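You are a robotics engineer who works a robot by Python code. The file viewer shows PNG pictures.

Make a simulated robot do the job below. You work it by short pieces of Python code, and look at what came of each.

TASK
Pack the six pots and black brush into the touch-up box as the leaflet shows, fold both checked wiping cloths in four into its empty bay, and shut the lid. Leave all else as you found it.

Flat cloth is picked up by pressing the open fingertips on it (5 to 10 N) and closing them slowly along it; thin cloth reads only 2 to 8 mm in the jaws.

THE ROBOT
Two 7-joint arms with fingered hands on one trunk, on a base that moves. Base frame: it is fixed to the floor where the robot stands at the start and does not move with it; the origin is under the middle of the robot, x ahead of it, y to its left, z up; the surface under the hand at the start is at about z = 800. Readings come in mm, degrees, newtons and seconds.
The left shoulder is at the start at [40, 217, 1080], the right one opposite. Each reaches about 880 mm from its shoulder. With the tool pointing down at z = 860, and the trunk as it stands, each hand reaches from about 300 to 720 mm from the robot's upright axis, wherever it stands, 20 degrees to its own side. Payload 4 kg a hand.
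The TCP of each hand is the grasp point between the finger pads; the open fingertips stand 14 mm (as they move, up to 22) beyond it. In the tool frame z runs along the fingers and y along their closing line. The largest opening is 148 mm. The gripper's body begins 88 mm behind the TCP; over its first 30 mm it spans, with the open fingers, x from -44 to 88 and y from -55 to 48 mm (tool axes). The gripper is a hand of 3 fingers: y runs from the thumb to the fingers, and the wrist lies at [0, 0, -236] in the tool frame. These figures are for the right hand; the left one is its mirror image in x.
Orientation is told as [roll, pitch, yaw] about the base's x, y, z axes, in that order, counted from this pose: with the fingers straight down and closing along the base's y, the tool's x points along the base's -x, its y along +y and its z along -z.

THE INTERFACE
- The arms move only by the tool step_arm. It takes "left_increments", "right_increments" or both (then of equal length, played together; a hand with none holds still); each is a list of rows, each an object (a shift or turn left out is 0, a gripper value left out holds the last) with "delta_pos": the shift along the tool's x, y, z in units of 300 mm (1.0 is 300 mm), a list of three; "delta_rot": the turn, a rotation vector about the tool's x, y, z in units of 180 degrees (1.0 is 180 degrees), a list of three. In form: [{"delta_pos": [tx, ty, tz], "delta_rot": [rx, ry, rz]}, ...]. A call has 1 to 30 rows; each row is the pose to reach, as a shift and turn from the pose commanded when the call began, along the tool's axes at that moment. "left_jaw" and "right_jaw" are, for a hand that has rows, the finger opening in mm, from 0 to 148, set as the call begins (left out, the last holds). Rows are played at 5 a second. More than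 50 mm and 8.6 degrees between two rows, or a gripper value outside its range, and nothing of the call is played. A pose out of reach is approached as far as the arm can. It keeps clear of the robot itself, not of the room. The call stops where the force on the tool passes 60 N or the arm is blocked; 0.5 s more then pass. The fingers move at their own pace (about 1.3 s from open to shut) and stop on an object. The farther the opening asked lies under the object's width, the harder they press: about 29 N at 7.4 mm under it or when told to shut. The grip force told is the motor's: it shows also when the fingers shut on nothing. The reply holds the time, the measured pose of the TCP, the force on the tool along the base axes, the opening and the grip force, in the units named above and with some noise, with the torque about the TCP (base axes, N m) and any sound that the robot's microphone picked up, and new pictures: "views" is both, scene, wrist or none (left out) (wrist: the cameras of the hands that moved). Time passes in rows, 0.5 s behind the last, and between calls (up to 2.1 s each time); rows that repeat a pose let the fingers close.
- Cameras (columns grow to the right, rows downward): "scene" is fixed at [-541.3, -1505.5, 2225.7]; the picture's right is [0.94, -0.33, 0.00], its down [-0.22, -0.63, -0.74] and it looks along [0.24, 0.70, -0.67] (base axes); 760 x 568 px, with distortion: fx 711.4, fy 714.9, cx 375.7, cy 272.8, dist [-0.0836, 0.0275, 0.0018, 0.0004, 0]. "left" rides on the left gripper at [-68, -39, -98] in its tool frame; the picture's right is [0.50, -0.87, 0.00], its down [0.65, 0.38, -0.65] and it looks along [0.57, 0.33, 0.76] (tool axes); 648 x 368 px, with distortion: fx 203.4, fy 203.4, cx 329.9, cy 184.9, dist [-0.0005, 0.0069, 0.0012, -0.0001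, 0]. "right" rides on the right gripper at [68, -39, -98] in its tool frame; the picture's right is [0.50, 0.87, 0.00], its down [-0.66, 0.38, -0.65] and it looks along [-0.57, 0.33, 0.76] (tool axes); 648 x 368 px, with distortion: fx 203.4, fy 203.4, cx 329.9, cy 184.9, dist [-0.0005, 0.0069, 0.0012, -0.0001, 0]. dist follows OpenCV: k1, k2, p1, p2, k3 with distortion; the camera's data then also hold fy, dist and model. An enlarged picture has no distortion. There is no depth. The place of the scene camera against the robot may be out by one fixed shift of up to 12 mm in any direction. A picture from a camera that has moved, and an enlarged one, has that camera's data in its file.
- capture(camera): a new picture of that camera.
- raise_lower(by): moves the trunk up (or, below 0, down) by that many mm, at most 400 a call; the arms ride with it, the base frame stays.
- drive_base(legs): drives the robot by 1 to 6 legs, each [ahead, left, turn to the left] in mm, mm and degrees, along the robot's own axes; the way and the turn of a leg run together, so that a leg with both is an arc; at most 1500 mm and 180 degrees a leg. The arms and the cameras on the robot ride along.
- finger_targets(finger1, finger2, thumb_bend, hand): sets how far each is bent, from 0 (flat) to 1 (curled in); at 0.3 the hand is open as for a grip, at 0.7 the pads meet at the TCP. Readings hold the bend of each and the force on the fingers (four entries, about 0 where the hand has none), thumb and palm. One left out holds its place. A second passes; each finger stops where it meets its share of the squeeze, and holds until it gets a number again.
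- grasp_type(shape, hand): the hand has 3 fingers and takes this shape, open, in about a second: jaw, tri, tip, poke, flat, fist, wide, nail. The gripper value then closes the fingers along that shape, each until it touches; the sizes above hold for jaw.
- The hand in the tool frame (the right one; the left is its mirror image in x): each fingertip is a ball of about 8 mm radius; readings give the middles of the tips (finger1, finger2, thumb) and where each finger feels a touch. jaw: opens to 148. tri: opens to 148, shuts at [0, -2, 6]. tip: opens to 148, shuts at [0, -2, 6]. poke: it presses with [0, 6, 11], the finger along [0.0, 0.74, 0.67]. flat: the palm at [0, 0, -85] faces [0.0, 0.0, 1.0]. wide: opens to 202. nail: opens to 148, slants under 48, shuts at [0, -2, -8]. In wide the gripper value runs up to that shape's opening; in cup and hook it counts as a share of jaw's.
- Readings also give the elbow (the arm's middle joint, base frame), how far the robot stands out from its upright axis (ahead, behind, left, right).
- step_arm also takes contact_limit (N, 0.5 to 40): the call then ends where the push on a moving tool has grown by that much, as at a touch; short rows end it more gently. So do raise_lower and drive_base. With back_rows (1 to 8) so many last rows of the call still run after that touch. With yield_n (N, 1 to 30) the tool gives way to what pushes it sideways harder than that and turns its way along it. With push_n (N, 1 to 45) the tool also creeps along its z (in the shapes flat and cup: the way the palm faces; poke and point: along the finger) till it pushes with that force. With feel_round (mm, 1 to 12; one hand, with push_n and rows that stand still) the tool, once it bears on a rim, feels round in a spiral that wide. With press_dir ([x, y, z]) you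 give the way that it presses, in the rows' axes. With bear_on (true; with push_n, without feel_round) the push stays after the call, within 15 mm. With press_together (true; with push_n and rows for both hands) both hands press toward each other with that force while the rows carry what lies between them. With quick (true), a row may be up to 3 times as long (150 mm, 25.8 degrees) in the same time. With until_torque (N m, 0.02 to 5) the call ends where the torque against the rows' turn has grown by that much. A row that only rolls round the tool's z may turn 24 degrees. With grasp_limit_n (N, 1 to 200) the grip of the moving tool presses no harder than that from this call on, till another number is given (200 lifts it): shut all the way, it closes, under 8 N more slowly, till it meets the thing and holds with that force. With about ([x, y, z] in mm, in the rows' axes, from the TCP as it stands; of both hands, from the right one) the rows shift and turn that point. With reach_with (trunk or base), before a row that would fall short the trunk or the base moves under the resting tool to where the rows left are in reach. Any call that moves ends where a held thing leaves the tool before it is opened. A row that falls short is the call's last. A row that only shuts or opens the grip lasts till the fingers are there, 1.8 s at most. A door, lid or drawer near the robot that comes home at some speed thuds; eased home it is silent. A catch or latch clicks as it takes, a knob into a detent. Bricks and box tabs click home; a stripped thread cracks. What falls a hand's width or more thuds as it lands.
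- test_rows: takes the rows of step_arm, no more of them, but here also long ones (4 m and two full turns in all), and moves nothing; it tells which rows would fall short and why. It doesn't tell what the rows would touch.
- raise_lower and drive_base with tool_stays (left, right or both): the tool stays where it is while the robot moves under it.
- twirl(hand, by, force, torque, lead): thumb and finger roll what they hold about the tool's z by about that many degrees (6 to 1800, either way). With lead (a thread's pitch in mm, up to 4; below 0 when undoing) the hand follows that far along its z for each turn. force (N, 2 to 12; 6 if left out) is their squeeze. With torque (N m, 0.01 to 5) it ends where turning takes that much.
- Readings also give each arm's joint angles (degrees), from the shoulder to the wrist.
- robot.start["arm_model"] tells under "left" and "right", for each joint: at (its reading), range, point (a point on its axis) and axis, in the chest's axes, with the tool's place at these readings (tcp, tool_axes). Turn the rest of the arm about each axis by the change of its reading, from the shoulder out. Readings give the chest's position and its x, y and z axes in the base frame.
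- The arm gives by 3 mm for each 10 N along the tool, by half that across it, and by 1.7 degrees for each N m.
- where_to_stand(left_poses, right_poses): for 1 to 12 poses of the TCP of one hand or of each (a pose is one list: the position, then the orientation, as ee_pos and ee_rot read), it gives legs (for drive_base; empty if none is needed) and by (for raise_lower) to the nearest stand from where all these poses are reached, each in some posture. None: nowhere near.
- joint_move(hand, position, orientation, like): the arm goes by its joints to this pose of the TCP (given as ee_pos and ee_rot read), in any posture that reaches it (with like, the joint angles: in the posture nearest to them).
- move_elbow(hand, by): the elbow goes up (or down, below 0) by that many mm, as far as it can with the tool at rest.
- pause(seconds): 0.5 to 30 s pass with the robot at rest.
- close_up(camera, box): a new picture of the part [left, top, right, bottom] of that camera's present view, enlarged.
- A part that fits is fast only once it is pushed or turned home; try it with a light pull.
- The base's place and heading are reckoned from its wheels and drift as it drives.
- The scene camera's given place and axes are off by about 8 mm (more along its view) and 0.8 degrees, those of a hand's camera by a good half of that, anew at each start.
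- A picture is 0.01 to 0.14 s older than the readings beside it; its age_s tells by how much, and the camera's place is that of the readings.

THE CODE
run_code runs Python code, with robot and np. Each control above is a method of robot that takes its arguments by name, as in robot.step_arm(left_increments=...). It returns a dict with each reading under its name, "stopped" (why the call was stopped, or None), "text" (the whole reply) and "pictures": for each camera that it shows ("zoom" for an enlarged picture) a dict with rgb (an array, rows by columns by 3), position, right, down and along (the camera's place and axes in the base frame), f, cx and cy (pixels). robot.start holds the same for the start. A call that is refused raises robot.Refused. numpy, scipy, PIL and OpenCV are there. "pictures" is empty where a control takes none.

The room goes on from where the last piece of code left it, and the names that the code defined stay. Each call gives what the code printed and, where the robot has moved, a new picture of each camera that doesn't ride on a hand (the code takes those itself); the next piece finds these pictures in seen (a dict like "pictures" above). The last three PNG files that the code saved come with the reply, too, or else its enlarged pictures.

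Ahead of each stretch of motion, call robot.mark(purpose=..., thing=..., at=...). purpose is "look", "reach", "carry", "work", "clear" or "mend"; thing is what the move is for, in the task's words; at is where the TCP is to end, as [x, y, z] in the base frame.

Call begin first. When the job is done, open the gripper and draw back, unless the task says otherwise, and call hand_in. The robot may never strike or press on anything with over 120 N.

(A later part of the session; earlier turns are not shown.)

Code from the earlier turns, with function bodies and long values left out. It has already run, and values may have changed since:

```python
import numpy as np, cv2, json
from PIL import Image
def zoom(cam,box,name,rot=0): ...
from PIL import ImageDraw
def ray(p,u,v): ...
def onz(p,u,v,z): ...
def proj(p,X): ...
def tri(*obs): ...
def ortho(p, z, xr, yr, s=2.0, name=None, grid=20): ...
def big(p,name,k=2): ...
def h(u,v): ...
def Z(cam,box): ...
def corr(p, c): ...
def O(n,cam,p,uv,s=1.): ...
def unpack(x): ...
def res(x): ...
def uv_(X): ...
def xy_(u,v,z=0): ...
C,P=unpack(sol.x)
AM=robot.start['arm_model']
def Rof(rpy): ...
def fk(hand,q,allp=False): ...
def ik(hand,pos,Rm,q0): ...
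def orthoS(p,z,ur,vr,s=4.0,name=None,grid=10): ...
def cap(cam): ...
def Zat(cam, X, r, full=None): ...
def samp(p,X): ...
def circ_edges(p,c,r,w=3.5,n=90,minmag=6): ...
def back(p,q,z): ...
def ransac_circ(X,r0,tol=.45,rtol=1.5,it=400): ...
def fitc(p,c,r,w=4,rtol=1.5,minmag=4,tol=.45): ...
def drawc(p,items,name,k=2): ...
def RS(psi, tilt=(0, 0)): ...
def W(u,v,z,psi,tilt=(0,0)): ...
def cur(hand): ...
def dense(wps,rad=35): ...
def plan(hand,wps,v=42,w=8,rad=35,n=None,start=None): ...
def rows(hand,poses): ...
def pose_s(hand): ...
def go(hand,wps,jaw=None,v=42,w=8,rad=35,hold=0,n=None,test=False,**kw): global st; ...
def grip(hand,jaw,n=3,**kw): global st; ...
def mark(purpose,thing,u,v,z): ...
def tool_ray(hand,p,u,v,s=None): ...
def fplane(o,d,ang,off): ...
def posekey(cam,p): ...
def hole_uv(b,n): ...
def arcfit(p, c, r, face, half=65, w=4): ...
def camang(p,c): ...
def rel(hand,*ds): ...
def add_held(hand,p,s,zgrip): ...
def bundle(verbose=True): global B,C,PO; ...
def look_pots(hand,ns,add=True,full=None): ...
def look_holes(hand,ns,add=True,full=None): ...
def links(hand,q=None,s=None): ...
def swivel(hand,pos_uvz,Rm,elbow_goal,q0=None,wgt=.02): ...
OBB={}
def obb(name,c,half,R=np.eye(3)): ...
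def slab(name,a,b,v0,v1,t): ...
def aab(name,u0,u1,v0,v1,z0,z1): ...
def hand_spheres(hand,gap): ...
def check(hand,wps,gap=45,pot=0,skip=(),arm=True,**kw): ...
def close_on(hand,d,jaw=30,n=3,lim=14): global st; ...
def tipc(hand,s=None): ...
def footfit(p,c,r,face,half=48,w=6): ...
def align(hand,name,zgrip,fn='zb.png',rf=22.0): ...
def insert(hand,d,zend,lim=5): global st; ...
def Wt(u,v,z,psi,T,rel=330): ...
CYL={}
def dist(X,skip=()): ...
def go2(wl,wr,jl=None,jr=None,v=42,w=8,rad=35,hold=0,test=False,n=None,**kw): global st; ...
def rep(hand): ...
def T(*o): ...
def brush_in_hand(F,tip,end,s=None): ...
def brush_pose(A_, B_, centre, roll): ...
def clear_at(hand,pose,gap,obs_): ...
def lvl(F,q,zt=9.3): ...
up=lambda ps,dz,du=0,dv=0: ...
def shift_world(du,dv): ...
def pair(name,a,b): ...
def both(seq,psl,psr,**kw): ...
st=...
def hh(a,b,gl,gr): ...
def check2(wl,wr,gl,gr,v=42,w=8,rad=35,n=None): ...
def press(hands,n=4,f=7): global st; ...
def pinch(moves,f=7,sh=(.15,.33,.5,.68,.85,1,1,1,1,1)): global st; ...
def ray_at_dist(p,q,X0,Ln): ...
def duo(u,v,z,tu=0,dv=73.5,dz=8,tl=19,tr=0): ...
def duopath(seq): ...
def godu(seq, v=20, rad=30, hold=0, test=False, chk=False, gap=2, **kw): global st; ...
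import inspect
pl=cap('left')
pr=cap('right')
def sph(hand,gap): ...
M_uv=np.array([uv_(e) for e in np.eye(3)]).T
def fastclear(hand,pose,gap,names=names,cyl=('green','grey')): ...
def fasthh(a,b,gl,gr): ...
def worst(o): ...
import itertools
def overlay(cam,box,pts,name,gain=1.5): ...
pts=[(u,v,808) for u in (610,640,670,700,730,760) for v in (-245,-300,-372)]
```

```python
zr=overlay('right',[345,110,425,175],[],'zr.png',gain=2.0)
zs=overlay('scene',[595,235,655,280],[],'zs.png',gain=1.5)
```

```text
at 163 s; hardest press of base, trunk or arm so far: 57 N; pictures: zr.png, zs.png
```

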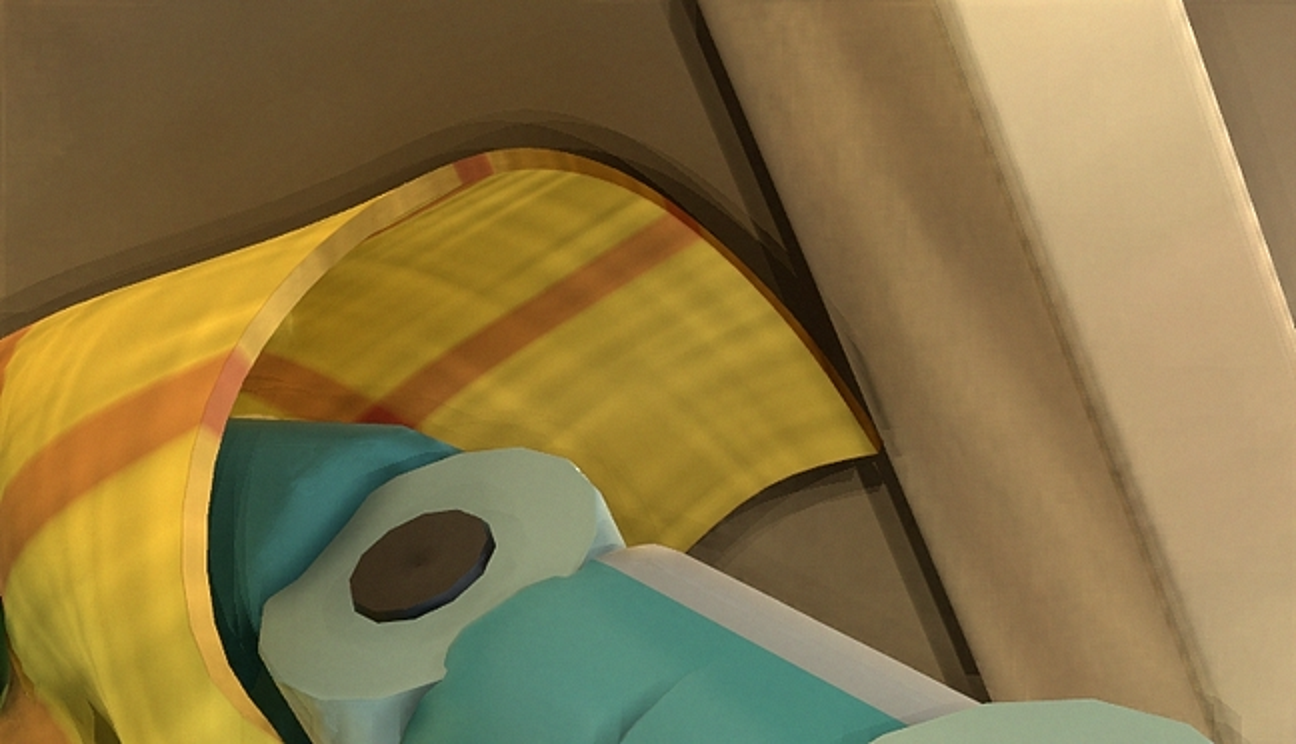

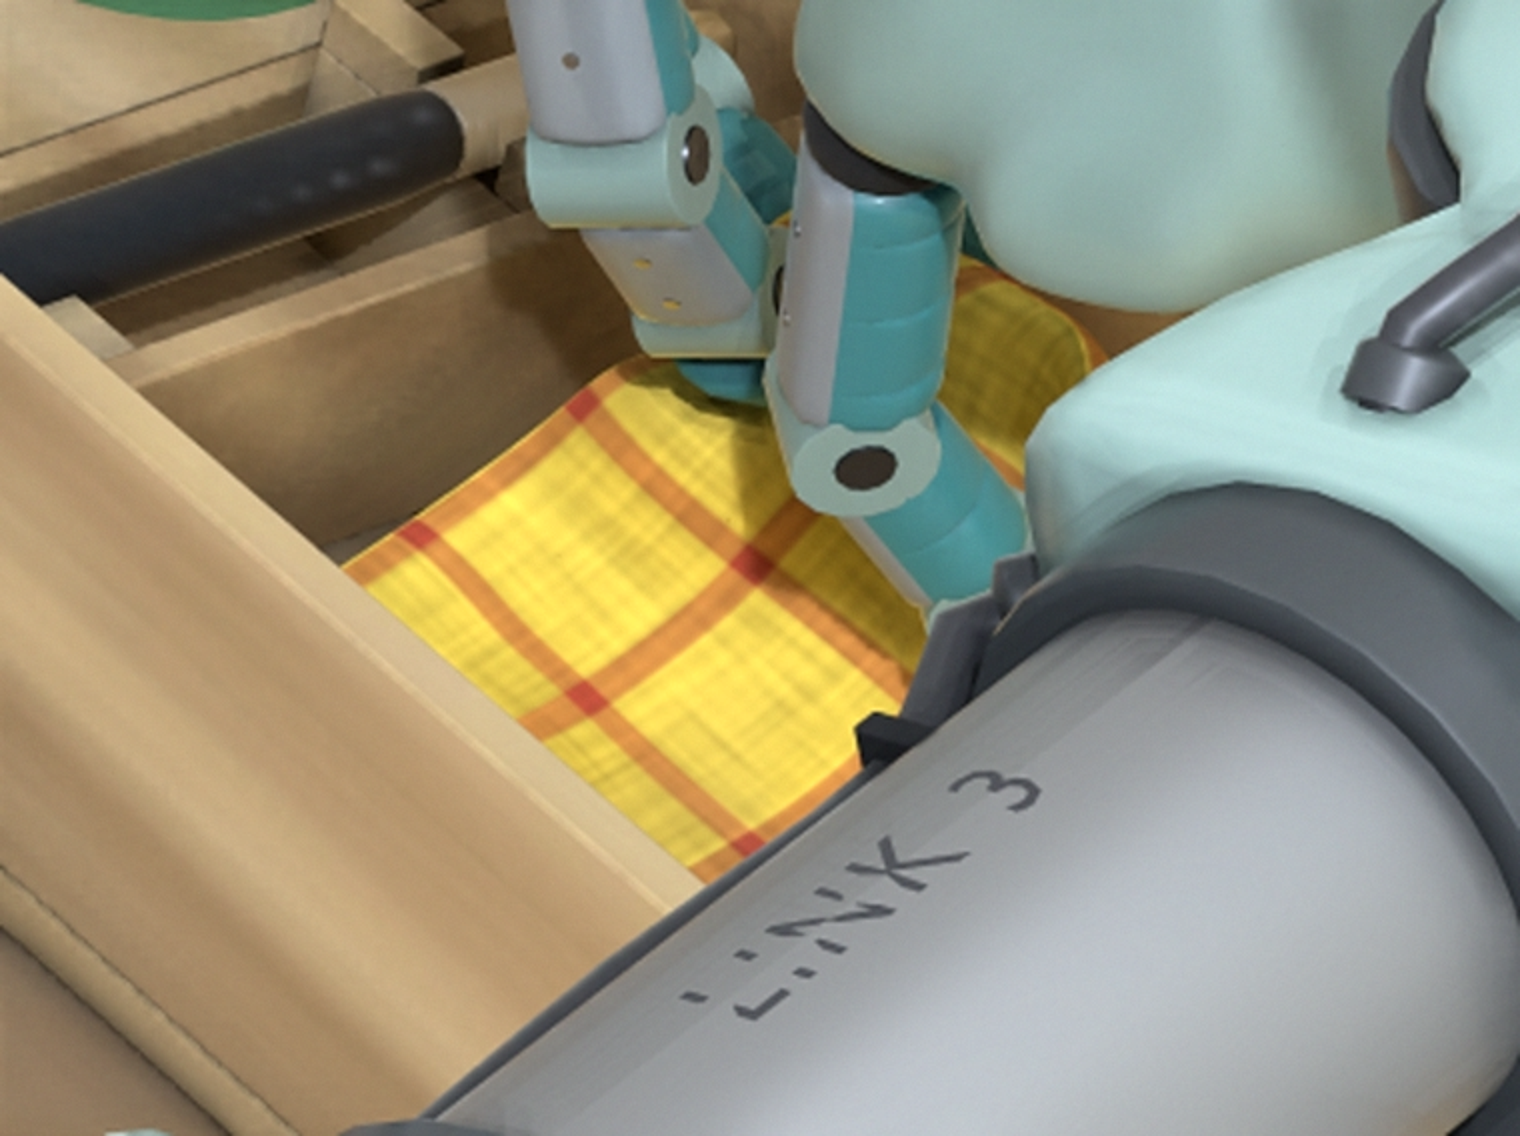

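```python
import time
def sim2d(path,c,ex,mu,damp,L=87.,N=9,dt=2.5e-4,init=None,snap=None,obst=((597,604,877),(763,770,877)),Lf=None):
    # path(t)->(u,z,tilt) arrays [B]; two halves; returns positions [B,2,N+2,2]; index 0 near, 1 far
    B=len(c); g=9810.; ls=np.stack([np.full(B,L),np.full(B,L) if Lf is None else Lf],1)/N; EI=g*c**3
    Tend=path(None); sg=np.array([-1.,1.])
    def roots(t):
        u,z,tl=path(t); a=np.radians(tl)*np.ones(B); d=np.stack([-np.sin(a),-np.cos(a)],-1); e=np.stack([np.cos(a),-np.sin(a)],-1)
        P=np.stack([u*np.ones(B),z*np.ones(B)],-1)+d*11
        r=P[:,None]+sg[None,:,None]*e[:,None]*6; x=np.radians(ex)
        dirn=np.cos(x)[:,None,None]*d[:,None]+np.sin(x)[:,None,None]*sg[None,:,None]*e[:,None]
        return r-dirn*ls[...,None],r,dirn
    r0,r1,dn=roots(0)
    X=r0[:,:,None]+dn[:,:,None]*(np.arange(N+2)[None,None,:,None]*ls[:,:,None,None]) if init is None else init.copy()
    V=np.zeros_like(X); out=[]; ks=2.5e6; kc=1.5e6
    for it in range(int(Tend/dt)):
        t=it*dt
        if it%8==0: r0,r1,_=roots(t); r0n,r1n,_=roots(t+8*dt)
        f_=(it%8)/8; X[:,:,0]=r0+(r0n-r0)*f_; X[:,:,1]=r1+(r1n-r1)*f_
        D=np.diff(X,axis=2); l=np.linalg.norm(D,axis=-1); t_=D/l[...,None]; n_=np.stack([-t_[...,1],t_[...,0]],-1)
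        dV=np.diff(V,axis=2)
        Fs=(ks*(l-ls[...,None])+200*(dV*t_).sum(-1))[...,None]*t_
        ang=np.arctan2(t_[:,:,:-1,0]*t_[:,:,1:,1]-t_[:,:,:-1,1]*t_[:,:,1:,0],(t_[:,:,:-1]*t_[:,:,1:]).sum(-1))
        Mo=EI[:,None,None]*ang/ls[...,None]**2
        Q=np.zeros(l.shape); Q[:,:,:-1]+=Mo; Q[:,:,1:]-=Mo
        Fb=(Q/l)[...,None]*n_
        A=np.zeros_like(X); A[:,:,:-1]+=Fs-Fb; A[:,:,1:]+=-Fs+Fb; A[...,1]-=g; A-=damp[:,None,None,None]*V
        def contact(pen,nrm,A):
            fn=np.maximum(0,kc*pen-600*(V*nrm).sum(-1))*(pen>0); tg=np.stack([nrm[...,1],-nrm[...,0]],-1); vt=(V*tg).sum(-1)
            ft=-np.clip(vt/dt*.5,-mu[:,None,None]*fn,mu[:,None,None]*fn); A+=fn[...,None]*nrm+ft[...,None]*tg
        fl=np.array([811.,808.])[None,:,None]
        contact(fl-X[...,1],np.broadcast_to(np.array([0,1.]),X.shape),A)
        for a,b,zt in obst:
            cx=(a+b)/2; dv=np.stack([X[...,0]-cx,np.maximum(X[...,1]-(zt-6),0)],-1); dd=np.linalg.norm(dv,axis=-1)+1e-9
            contact(np.array([11.,8.])[None,:,None]-dd,dv/dd[...,None],A)
        V+=A*dt; V[:,:,:2]=0; X+=V*dt
        if snap and it%int(snap/dt)==0: out.append(X.copy())
    out.append(X.copy()); return out
def mkpath(way):
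    way=np.array(way,float)
    def p(t):
        if t is None: return way[-1,0]
        return [np.interp(t,way[:,0],way[:,k]) for k in (1,2,3)]
    return p
cs=np.array([22,22,28,28,34,34,40,40.]); exs=np.array([60,90]*4,float); B=8
t0=time.time()
old=mkpath([(0,518,925,0),(.8,518,925,0),(1.8,600,913,-4),(2.4,650,901,-9),(3.0,690,878,-14),(3.5,712,862,-15),(4,712,862,-15)])
o=sim2d(old,cs,exs,np.full(B,.8),np.full(B,10.),snap=.4,dt=1e-4); print(time.time()-t0)
for b in range(B): print(cs[b],exs[b],'tent',(o[2][b,:,-1]-[518,925]).round().tolist(),'end hems',o[-1][b,:,-1].round().tolist(),'bulge',o[-1][b,1,:,0].max().round())
```

```text
26.807051181793213
22.0 60.0 tent [[-13.0, -97.0], [14.0, -97.0]] end hems [[638.0, 811.0], [668.0, 808.0]] bulge 725.0
22.0 90.0 tent [[-17.0, -95.0], [18.0, -95.0]] end hems [[637.0, 811.0], [674.0, 808.0]] bulge 728.0
28.0 60.0 tent [[-20.0, -96.0], [21.0, -95.0]] end hems [[637.0, 811.0], [672.0, 808.0]] bulge 727.0
28.0 90.0 tent [[-26.0, -93.0], [21.0, -94.0]] end hems [[635.0, 811.0], [683.0, 808.0]] bulge 733.0
34.0 60.0 tent [[-29.0, -94.0], [30.0, -93.0]] end hems [[635.0, 811.0], [674.0, 808.0]] bulge 729.0
34.0 90.0 tent [[-39.0, -88.0], [85.0, -46.0]] end hems [[632.0, 811.0], [709.0, 808.0]] bulge 746.0
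40.0 60.0 tent [[-38.0, -91.0], [39.0, -90.0]] end hems [[634.0, 811.0], [685.0, 808.0]] bulge 734.0
40.0 90.0 tent [[-53.0, -81.0], [85.0, -46.0]] end hems [[631.0, 811.0], [746.0, 808.0]] bulge 759.0
at 163 s; hardest press of base, trunk or arm so far: 57 N; pictures: none, as the robot has not moved
```

```python
cs=np.array([22,28,28,34,40.]); exs=np.array([90,60,90,60,60.]); nb=len(cs)
def multi(ways,cs=cs,exs=exs,mu=.8,damp=10.,Lf=None,L=87.,**kw):
    ps=[mkpath(w) for w in ways]; nb=len(cs)
    def p(t):
        if t is None: return max(q(None) for q in ps)
        return [np.repeat([q(t)[k] for q in ps],nb) for k in range(3)]
    B=nb*len(ways)
    o=sim2d(p,np.tile(cs,len(ways)),np.tile(exs,len(ways)),np.full(B,mu),np.full(B,damp),snap=.2,dt=1e-4,L=L,Lf=None if Lf is None else np.repeat(Lf,nb),**kw)
    for i,w in enumerate(ways):
        print(w[-3:]); print('   ',[(int(o[-1][b,0,-1,0]),int(o[-1][b,1,-1,0]),int(o[-1][b,1,:,0].max())) for b in range(i*nb,(i+1)*nb)])
    return o
st0=[(0,490,925,0),(.6,490,925,0),(1.6,600,913,5)]
ways=[st0+[(2.1,645,880,10),(2.5,660,858,10),(3.0,690,855,8),(3.5,690,855,8)],
      st0+[(2.1,645,880,10),(2.5,660,858,10),(3.0,705,855,0),(3.5,705,855,0)],
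      st0+[(2.1,650,895,15),(2.5,680,880,12),(3.0,695,856,5),(3.5,695,856,5)],
      st0+[(2.1,650,905,15),(2.5,690,895,5),(3.0,690,856,8),(3.5,690,856,8)],
      st0+[(2.1,645,880,0),(2.5,660,858,-5),(3.0,705,855,-15),(3.5,705,855,-15)]]
o=multi(ways)
import matplotlib
```

```text
[(2.5, 660, 858, 10), (3.0, 690, 855, 8), (3.5, 690, 855, 8)]
    [(611, 635, 698), (611, 632, 696), (611, 638, 699), (611, 633, 697), (611, 634, 697)]
[(2.5, 660, 858, 10), (3.0, 705, 855, 0), (3.5, 705, 855, 0)]
    [(623, 655, 716), (622, 652, 714), (621, 659, 718), (621, 653, 715), (619, 654, 715)]
[(2.5, 680, 880, 12), (3.0, 695, 856, 5), (3.5, 695, 856, 5)]
    [(613, 648, 707), (612, 643, 704), (611, 649, 708), (611, 643, 704), (611, 645, 705)]
[(2.5, 690, 895, 5), (3.0, 690, 856, 8), (3.5, 690, 856, 8)]
    [(618, 677, 720), (611, 671, 716), (611, 683, 723), (611, 676, 719), (611, 683, 723)]
[(2.5, 660, 858, -5), (3.0, 705, 855, -15), (3.5, 705, 855, -15)]
    [(626, 662, 721), (626, 659, 719), (624, 668, 724), (625, 662, 720), (624, 663, 721)]
Traceback (most recent call last):
  File "code103", line 20, in <module>
    import matplotlib
ModuleNotFoundError: No module named 'matplotlib'
at 163 s; hardest press of base, trunk or arm so far: 57 N; pictures: none, as the robot has not moved
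```

```python
cs=np.array([22,28,34,40,40.]); exs=np.array([90,90,60,60,90.])
def way(tl,ze=828,drag=110,z0=915): return [(0,500,960,0),(.6,500,960,0),(1.4,500,z0+15,tl),(1.8,510,z0,tl),(2.3,500+drag*.45,880,tl),(2.8,500+drag*.8,845,tl),(3.2,500+drag,ze,tl),(3.6,500+drag,ze,tl)]
o=multi([way(15),way(30),way(40),way(50),way(40,drag=80),way(50,ze=840)],cs=cs,exs=exs,obst=())
print(np.array(AM['right']['range']).tolist(), st['chest position'], uv_(np.array(st['chest position'])))
```

```text
[(2.8, 588.0, 845, 15), (3.2, 610, 828, 15), (3.6, 610, 828, 15)]
    [(515, 530, 612), (515, 534, 612), (515, 529, 612), (515, 530, 612), (514, 575, 632)]
[(2.8, 588.0, 845, 30), (3.2, 610, 828, 30), (3.6, 610, 828, 30)]
    [(513, 526, 609), (513, 526, 609), (513, 525, 609), (513, 526, 609), (513, 547, 619)]
[(2.8, 588.0, 845, 40), (3.2, 610, 828, 40), (3.6, 610, 828, 40)]
    [(513, 524, 607), (513, 524, 607), (512, 523, 607), (512, 523, 607), (514, 524, 607)]
[(2.8, 588.0, 845, 50), (3.2, 610, 828, 50), (3.6, 610, 828, 50)]
    [(513, 522, 605), (513, 522, 605), (512, 521, 605), (512, 521, 605), (515, 522, 605)]
[(2.8, 564.0, 845, 40), (3.2, 580, 828, 40), (3.6, 580, 828, 40)]
    [(483, 510, 586), (483, 521, 589), (482, 493, 577), (482, 493, 577), (484, 542, 599)]
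[(2.8, 588.0, 845, 50), (3.2, 610, 840, 50), (3.6, 610, 840, 50)]
    [(518, 529, 605), (517, 530, 605), (515, 528, 605), (515, 528, 605), (519, 531, 605)]
[[-66.0, 170.0], [-23.0, 147.0], [-147.0, 147.0], [2.0, 144.0], [-164.0, 164.0], [-164.0, 164.0], [-172.0, 172.0]] [164.8, -376.9, 1075.2] [ 114.88 -394.99 1075.2 ]
at 163 s; hardest press of base, trunk or arm so far: 57 N; pictures: none, as the robot has not moved
```

```python
from scipy.optimize import minimize, differential_evolution
def poses(x,u):
    vr,zr_,tur,tr,psr,dv,zl_,tul,tl,psl=x
    return W(u,vr+dv,zl_,psl,(tul,tl)),W(u,vr,zr_,psr,(tur,tr))
def clr(x,u,gap=2):
    a,b=poses(x,u); return min(fastclear('left',a,gap).values()),min(fastclear('right',b,gap,['front','back','rightw','lid','divider'],()).values()),fasthh(a,b,gap,gap)
def cost(x,u,m=4.5):
    c=min(clr(x,u)); sp=np.hypot(x[5],x[6]-x[1])
    return .5*(x[1]+x[6])+.3*abs(x[6]-x[1])-.15*(x[2]+x[7])+20*max(0,m-c)+3*max(0,sp-75)+.3*max(0,70-sp)
bnds=[(-330,-305),(825,865),(-10,14),(-10,14),(110,130),(58,76),(830,868),(-10,14),(5,30),(50,70)]
for u in (686,):
    r=differential_evolution(cost,bnds,args=(u,),maxiter=70,popsize=12,seed=1,polish=False); x=r.x
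    print(u,x.round(1),np.round(clr(x,u),1),np.round(clr(x,u,16),1)); a,b=poses(x,u); print(worst(fastclear('left',a,2)),worst(fastclear('right',b,2)))
```

```text
686 [-308.8  825.7   -4.4   -9.8  126.6   59.1  860.1    1.6    9.7   68.3] [5.  7.4 5.5] [0.3 3.  5.5]
('divider', 5.0) ('rightw', 7.4)
at 163 s; hardest press of base, trunk or arm so far: 57 N; pictures: none, as the robot has not moved
```

```python
w1=[(0,470,980,0),(.6,470,980,0),(1.4,462,925,45),(1.7,468,905,45),(2.2,510,878,45),(2.7,560,848,38),(3.2,600,830,30),(3.6,600,830,30)]
w2=[(0,470,980,0),(.6,470,980,0),(1.4,462,925,38),(1.7,468,905,38),(2.2,515,885,38),(2.7,565,850,34),(3.2,600,830,30),(3.6,600,830,30)]
o=multi([w1,w2],cs=np.array([22,28,34,40,40,46.]),exs=np.array([90,90,60,60,90,80.]),obst=())
for tu in (25,30,38,45):
    for gap in (2,30):
        a,b=duo(600,-575,830,tu,dz=8,tl=20,tr=0)
        print(tu,gap,{k:round(v,1) for k,v in fastclear('left',a,gap,['shelf','rightw','lid'],()).items()},{k:round(v,1) for k,v in fastclear('right',b,gap,['shelf'],()).items()},round(fasthh(a,b,gap,gap),1))
seqA=[(706,-327,935,-12,20,2),(680,-345,992,-3,19,0),(560,-480,992,22,19,0),(465,-575,945,44,19,0),(466,-575,912,45,19,0)]
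godu(seqA,v=40,rad=45,test=True)
wl,wr=duopath(seqA+[(510,-575,878,45,19,0),(560,-575,848,38,19,0),(600,-575,830,30,19,0)]); check('left',wl,gap=2); check('right',wr,gap=2)
```

```text
[(2.7, 560, 848, 38), (3.2, 600, 830, 30), (3.6, 600, 830, 30)]
    [(504, 517, 599), (504, 518, 599), (503, 517, 599), (503, 517, 599), (504, 518, 599), (503, 518, 599)]
[(2.7, 565, 850, 34), (3.2, 600, 830, 30), (3.6, 600, 830, 30)]
    [(504, 517, 599), (504, 518, 599), (503, 517, 599), (503, 517, 599), (504, 518, 599), (503, 518, 599)]
25 2 {'shelf': 21.8, 'rightw': 26.3, 'lid': 60.8} {'shelf': 13.1} 12.6
25 30 {'shelf': 17.1, 'rightw': 26.3, 'lid': 60.8} {'shelf': 8.0} 12.6
30 2 {'shelf': 22.0, 'rightw': 27.5, 'lid': 43.3} {'shelf': 12.8} 12.1
30 30 {'shelf': 17.5, 'rightw': 27.5, 'lid': 43.3} {'shelf': 6.8} 12.1
38 2 {'shelf': 22.2, 'rightw': 30.0, 'lid': 17.1} {'shelf': 12.5} 11.1
38 30 {'shelf': 17.1, 'rightw': 30.0, 'lid': 17.1} {'shelf': 5.0} 11.1
45 2 {'shelf': 21.5, 'rightw': 32.3, 'lid': -0.9} {'shelf': 12.4} 10.0
45 30 {'shelf': 15.8, 'rightw': 32.3, 'lid': -0.9} {'shelf': 3.8} 10.0
15 (8.2, 'palm', 'palm') every row is in reach
left fingertips at the last pose, as now bent (base frame): [[518.0, -431.0, 913.0], [515.0, -443.0, 925.0], [527.0, -443.0, 912.0]]
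right fingertips at the last pose, as now bent (base frame): [[533.0, -521.0, 906.0], [525.0, -508.0, 914.0], [538.0, -506.0, 901.0]]
18 rows; [(('cam', 'lid'), (np.float64(20.9), array([ 711., -255.,  884.]))), (('finger', 'shelf'), (np.float64(22.1), array([ 600., -502.,  838.]))), (('finger', 'divider'), (np.float64(25.0), array([ 711., -255.,  884.]))), (('cam', 'rightw'), (np.float64(28.6), array([ 600., -502.,  838.])))]
 q min [  91.   -2. -103.   52. -100.   69.  -12.    0.] 
 q max [ 114.   40. -103.   94.  -56.  104.    6.    0.] 
 q end [  91.   -2. -103.   52.  -77.  101.  -12.    0.] elbow [ 530. -223. 1072.]
17 rows; [(('finger', 'shelf'), (np.float64(12.8), array([ 600., -575.,  830.]))), (('finger', 'rightw'), (np.float64(16.6), array([ 711., -327.,  880.]))), (('cam', 'lid'), (np.float64(28.7), array([ 711., -327.,  880.])))]
 q min [  93.   -3. -103.   62. -117.   95.  -29.    0.] 
 q max [ 114.   36. -103.   99.  -89.  134.   12.    0.] 
 q end [  93.   26. -103.   73. -107.  125.  -29.    0.] elbow [ 505. -749. 1083.]
at 163 s; hardest press of base, trunk or arm so far: 57 N; pictures: scene
```

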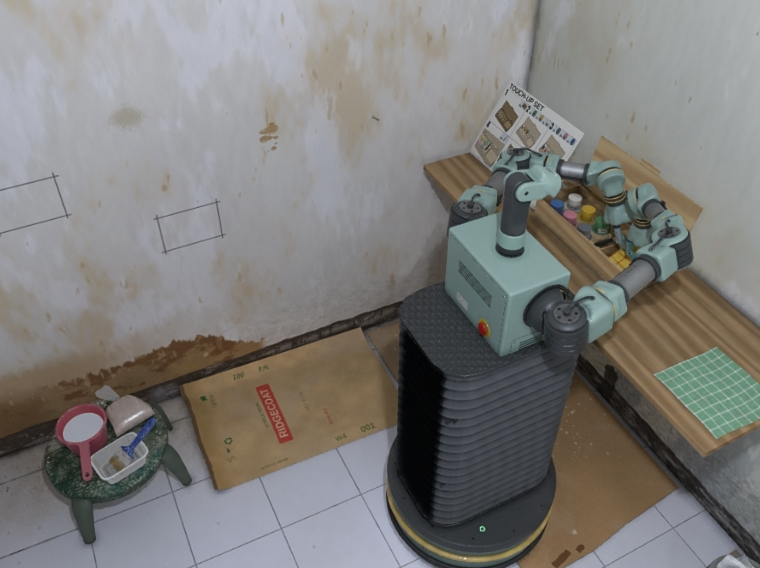

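```python
mark('mend','yellow checked cloth: finish the second fold flat on the shelf',466,-575,925)
seqA=[(706,-327,935,-12,20,2),(680,-345,994,-3,19,0),(560,-490,992,22,19,0),(470,-572,955,38,19,0),(464,-575,925,40,19,0)]
godu(seqA,v=40,rad=45)
pl=cap('left'); pr=cap('right'); big(pl,'l.png'); big(pr,'r.png'); zoom('scene',[580,250,760,385],'zs.png')
```

```text
left t 166.9 uvz,psi,tilt [ 463.8 -501.1  933.8] 60.0 [36.  17.2] F [ 0.6 -0.3  0.8] gap 2.3 grip 7.1 ff [0.0, 0.1, 0.0, 0.1, 0.1, 0.1] q [ 83.   6. -76.  85. -90. 110.  17.] elbow [ 530. -171. 1043.] stopped None
right t 166.9 uvz,psi,tilt [ 465.1 -576.1  925. ] 119.8 [36.6 -0.1] F [-1.2  0.7 -0.5] gap 2.2 grip 7.7 ff [0.1, 0.0, 0.0, 0.0, 0.0, 0.0] q [ 106.   35. -111.  100.  -84.  120.  -11.] elbow [ 471. -800. 1157.] stopped None
at 167 s; hardest press of base, trunk or arm so far: 57 N; pictures: scene, l.png, r.png, zs.png
```

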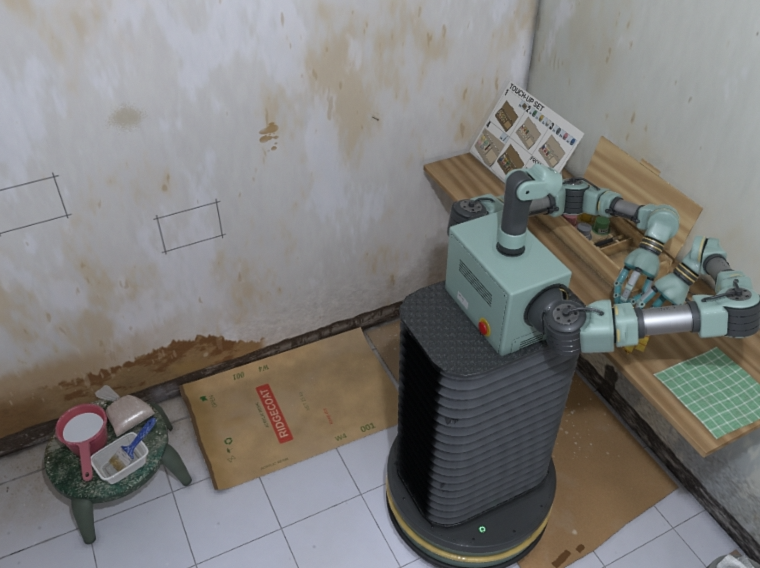

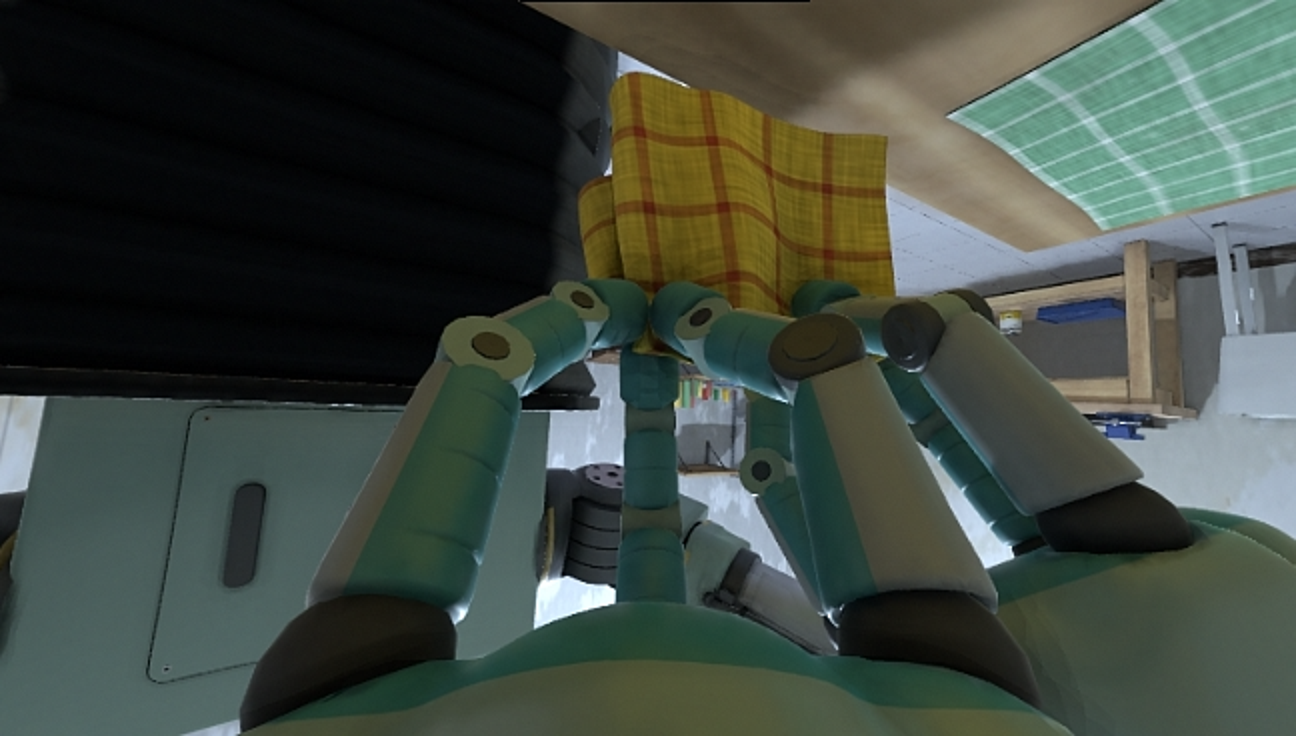

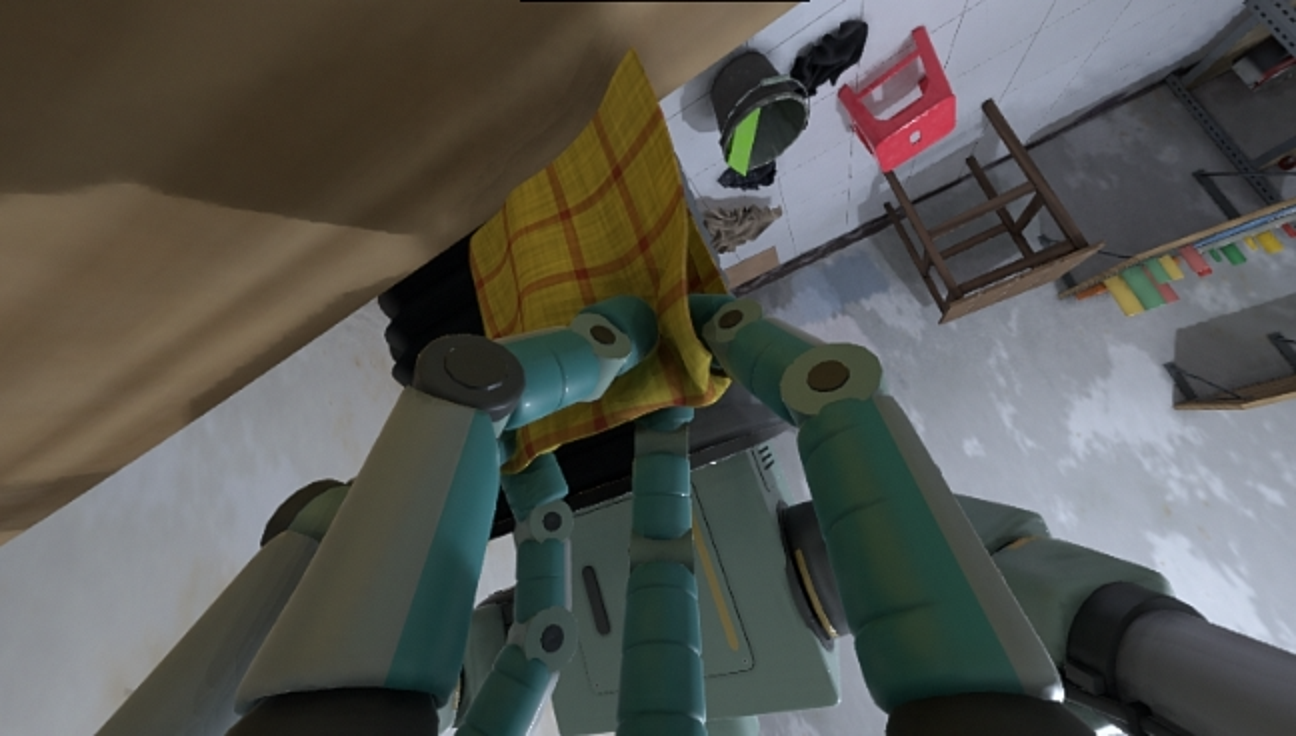

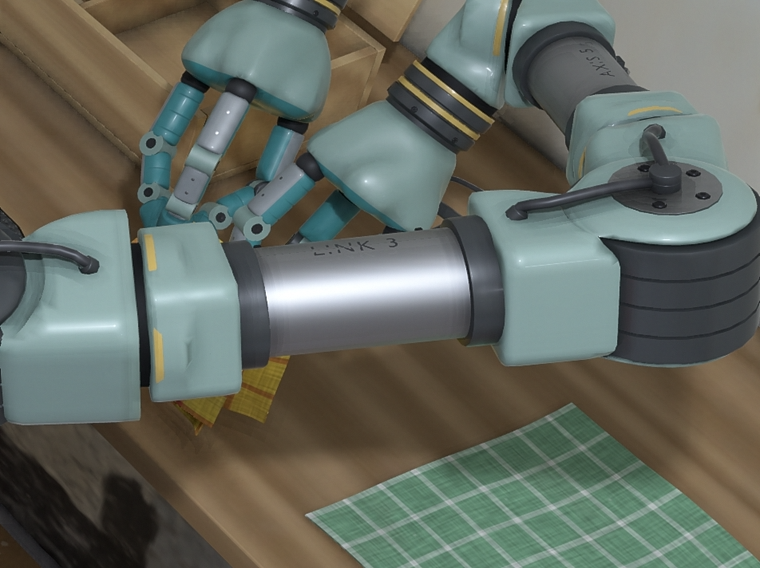

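```python
pl=corr(pl,C['left']); pr=corr(pr,C['right'])
print('open corner',T((pl,(887,136)),(pr,(633,48))))
print('tube corner',T((pl,(625,74)),(pr,(470,238))))
print('x1',T((pl,(827,189)),(pr,(617,171))),'x2',T((pl,(829,259)),(pr,(649,263))))
ps=corr(seen['scene'],C['scene']) if 'scene' in C else seen['scene']
zl=overlay('left',[270,20,470,190],[],'zl.png',1.6); zr=overlay('right',[220,10,390,240],[],'zr.png',1.6)
```

```text
open corner (array([ 475.7, -601.7,  833.7]), [0.3, 0.3])
tube corner (array([ 439. , -496.3,  824.9]), [2.3, 2.3])
x1 (array([ 463.1, -580.8,  857.2]), [1.0, 1.0]) x2 (array([ 463.8, -580.2,  890.1]), [1.1, 1.1])
at 167 s; hardest press of base, trunk or arm so far: 57 N; pictures: zl.png, zr.png
```

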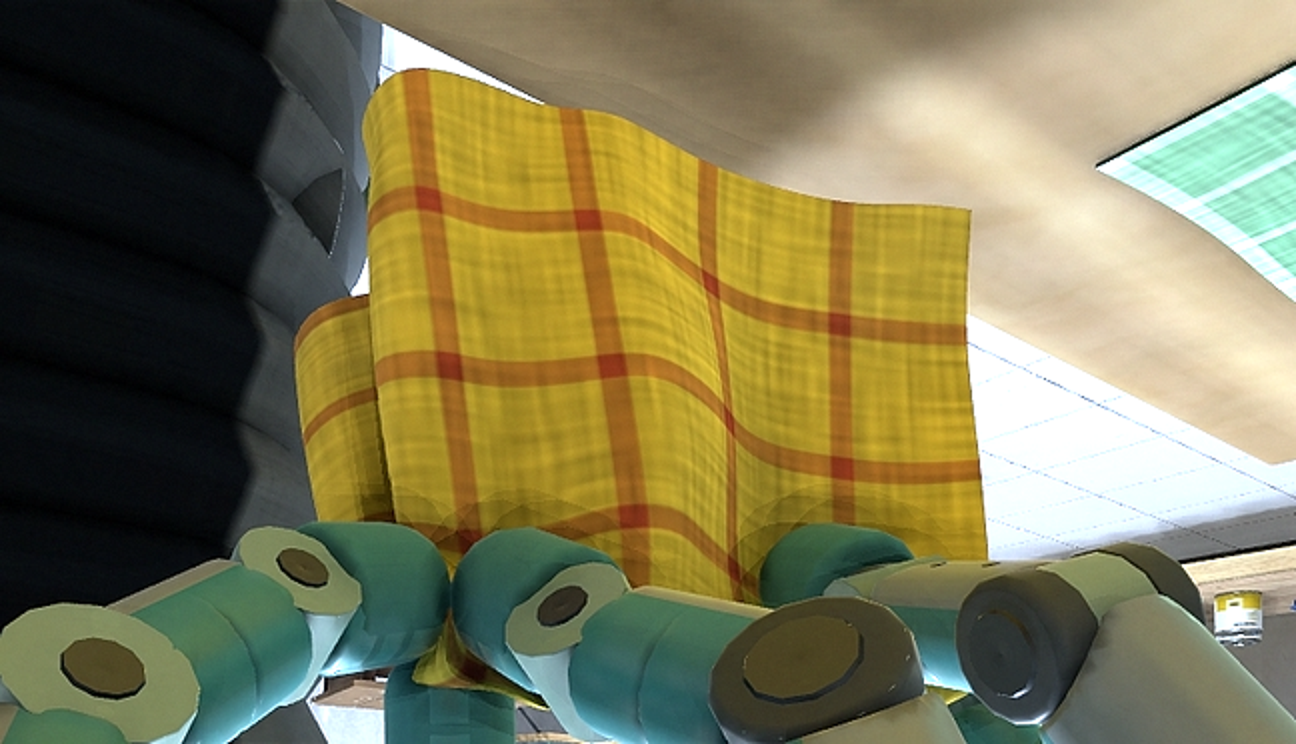

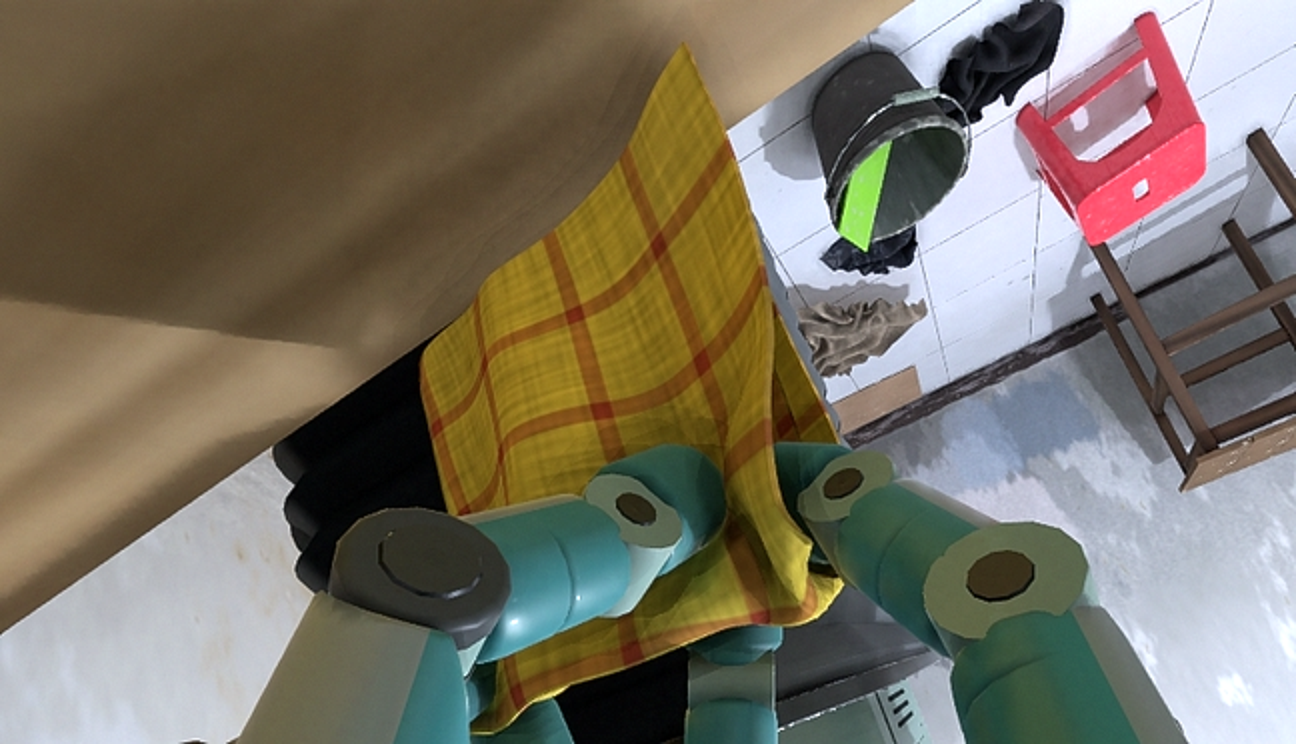

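```python
mark('work','yellow checked cloth: second fold',612,-575,829)
seqB=[(478,-575,901,40,19,0),(530,-575,882,39,19,0),(575,-575,852,34,19,0),(612,-575,829,28,19,0)]
godu(seqB,v=16,rad=30)
pl=corr(cap('left'),C['left']); pr=corr(cap('right'),C['right']); big(pl,'l.png'); big(pr,'r.png'); zoom('scene',[620,260,740,350],'zs.png')
```

```text
left t 170.1 uvz,psi,tilt [ 609.7 -501.   835.4] 59.9 [26.3 17.9] F [-0.6 -0.8  0.2] gap 2.3 grip 7.4 ff [0.0, 0.1, 0.1, 0.0, 0.0, 0.0] q [ 84.  -3. -89.  47. -97. 110. -16.] elbow [ 530. -234. 1043.] stopped None
right t 170.1 uvz,psi,tilt [ 609.8 -574.2  828.5] 120.5 [27.   0.1] F [ 0.3 -0.6  0.1] gap 2.2 grip 7.6 ff [0.0, 0.0, 0.1, 0.0, 0.0, 0.1] q [  97.   22. -116.   68.  -94.  114.  -29.] elbow [ 512. -727. 1111.] stopped None
at 170 s; hardest press of base, trunk or arm so far: 57 N; pictures: scene, l.png, r.png, zs.png
```

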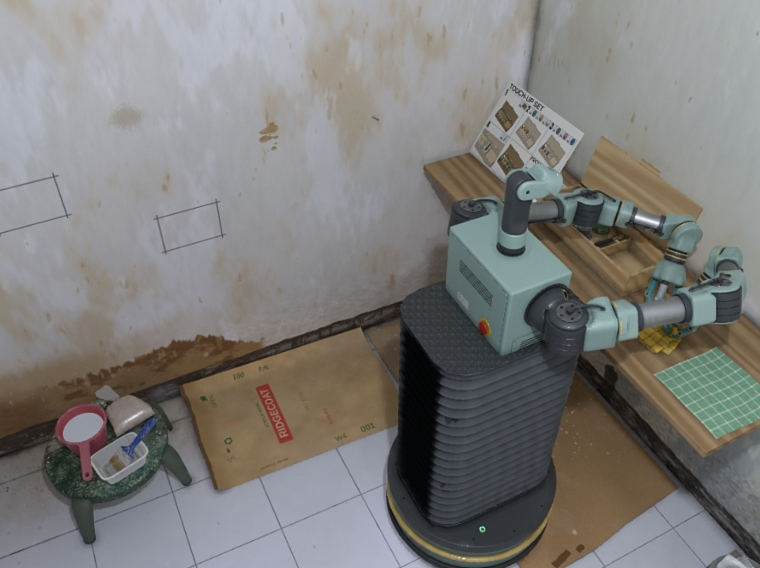

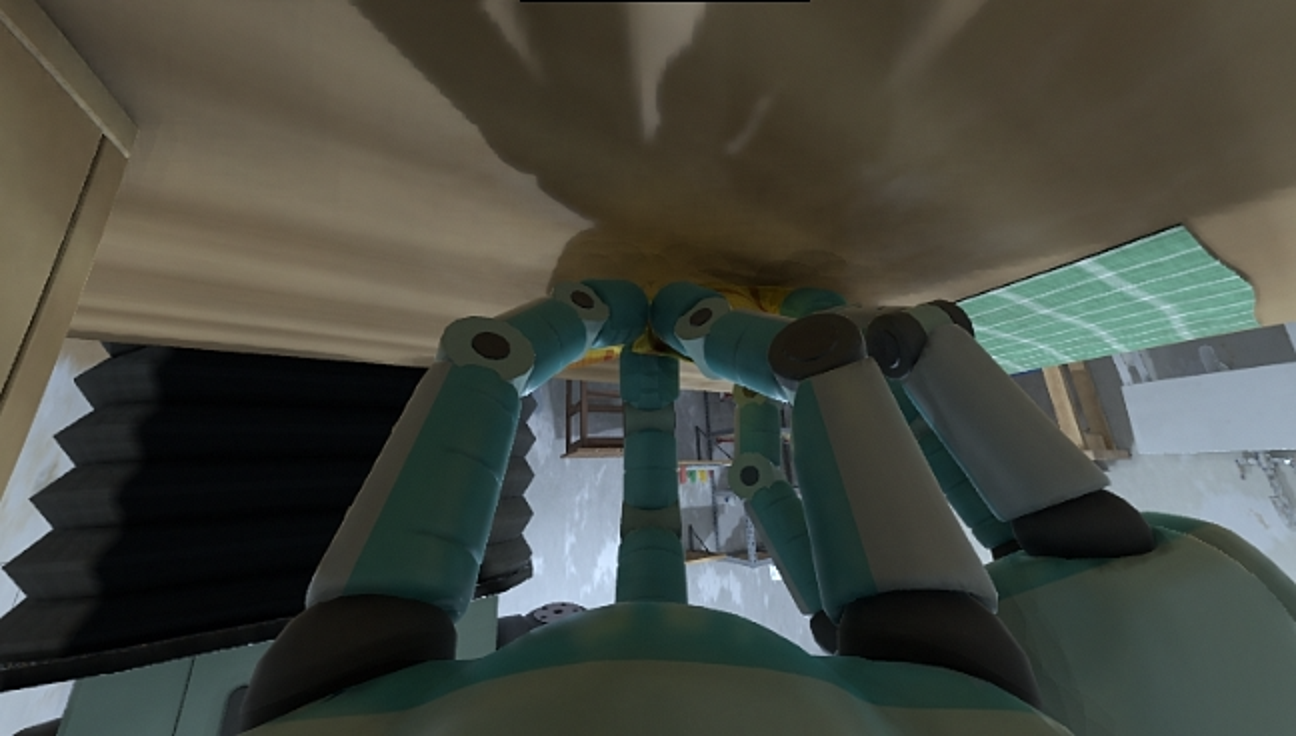

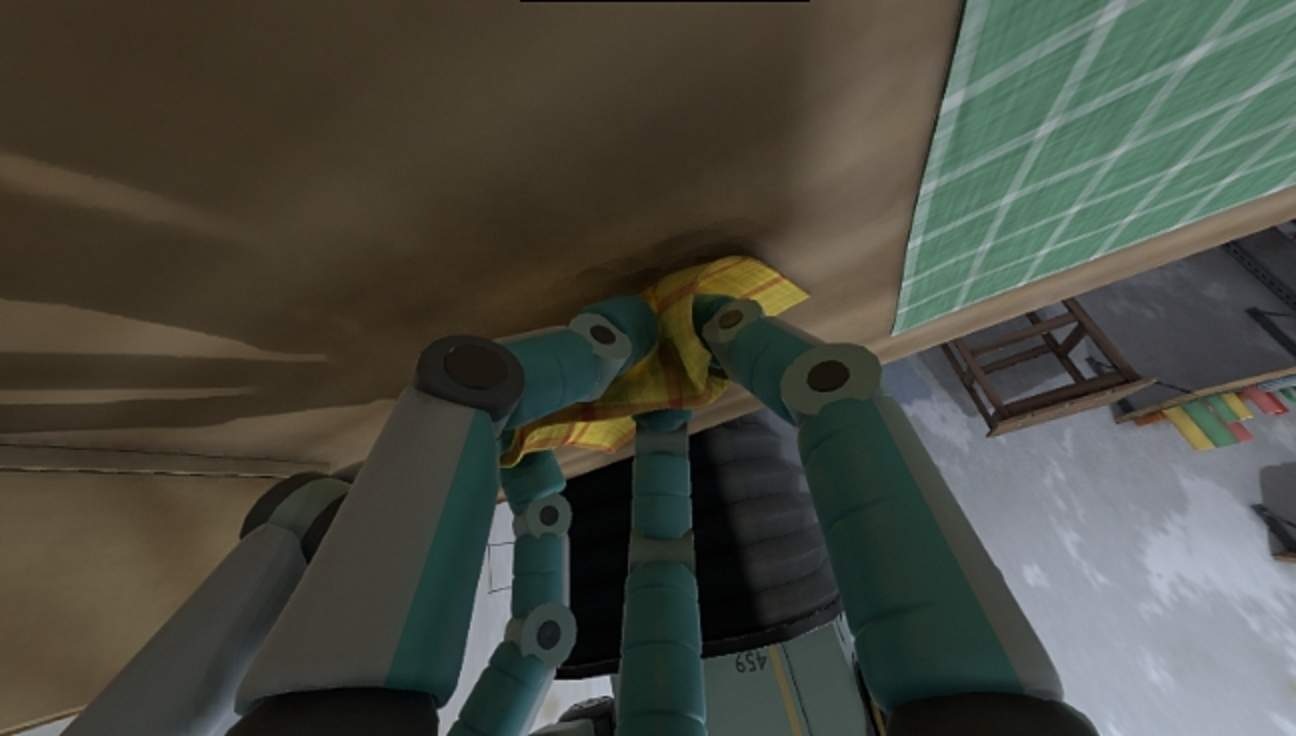

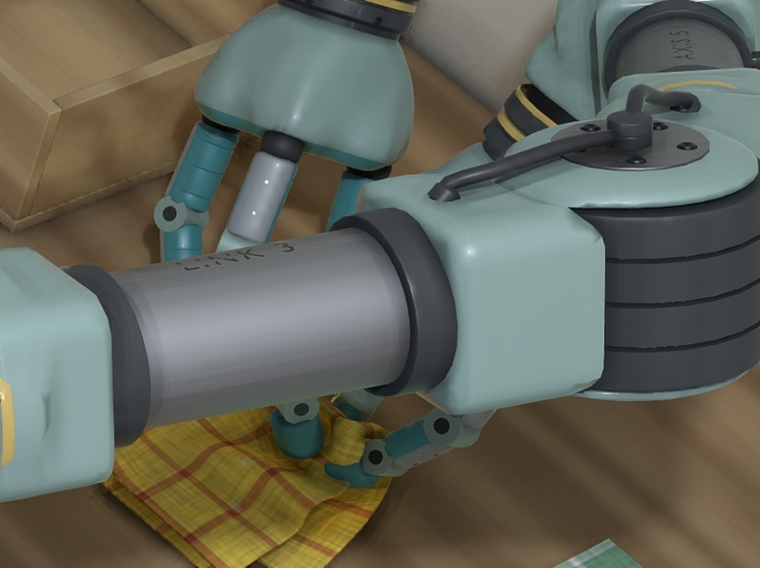

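```python
zs=overlay('scene',[625,310,700,366],[],'zs.png',1.4)
I=orthoS(zs,803,(490,650),(-640,-460),s=5,name='oS.png')
print(uv_(onz(pr,*h(809,296),802)))
```

```text
[ 564.28 -619.95  802.  ]
at 170 s; hardest press of base, trunk or arm so far: 57 N; pictures: zs.png, oS.png
```

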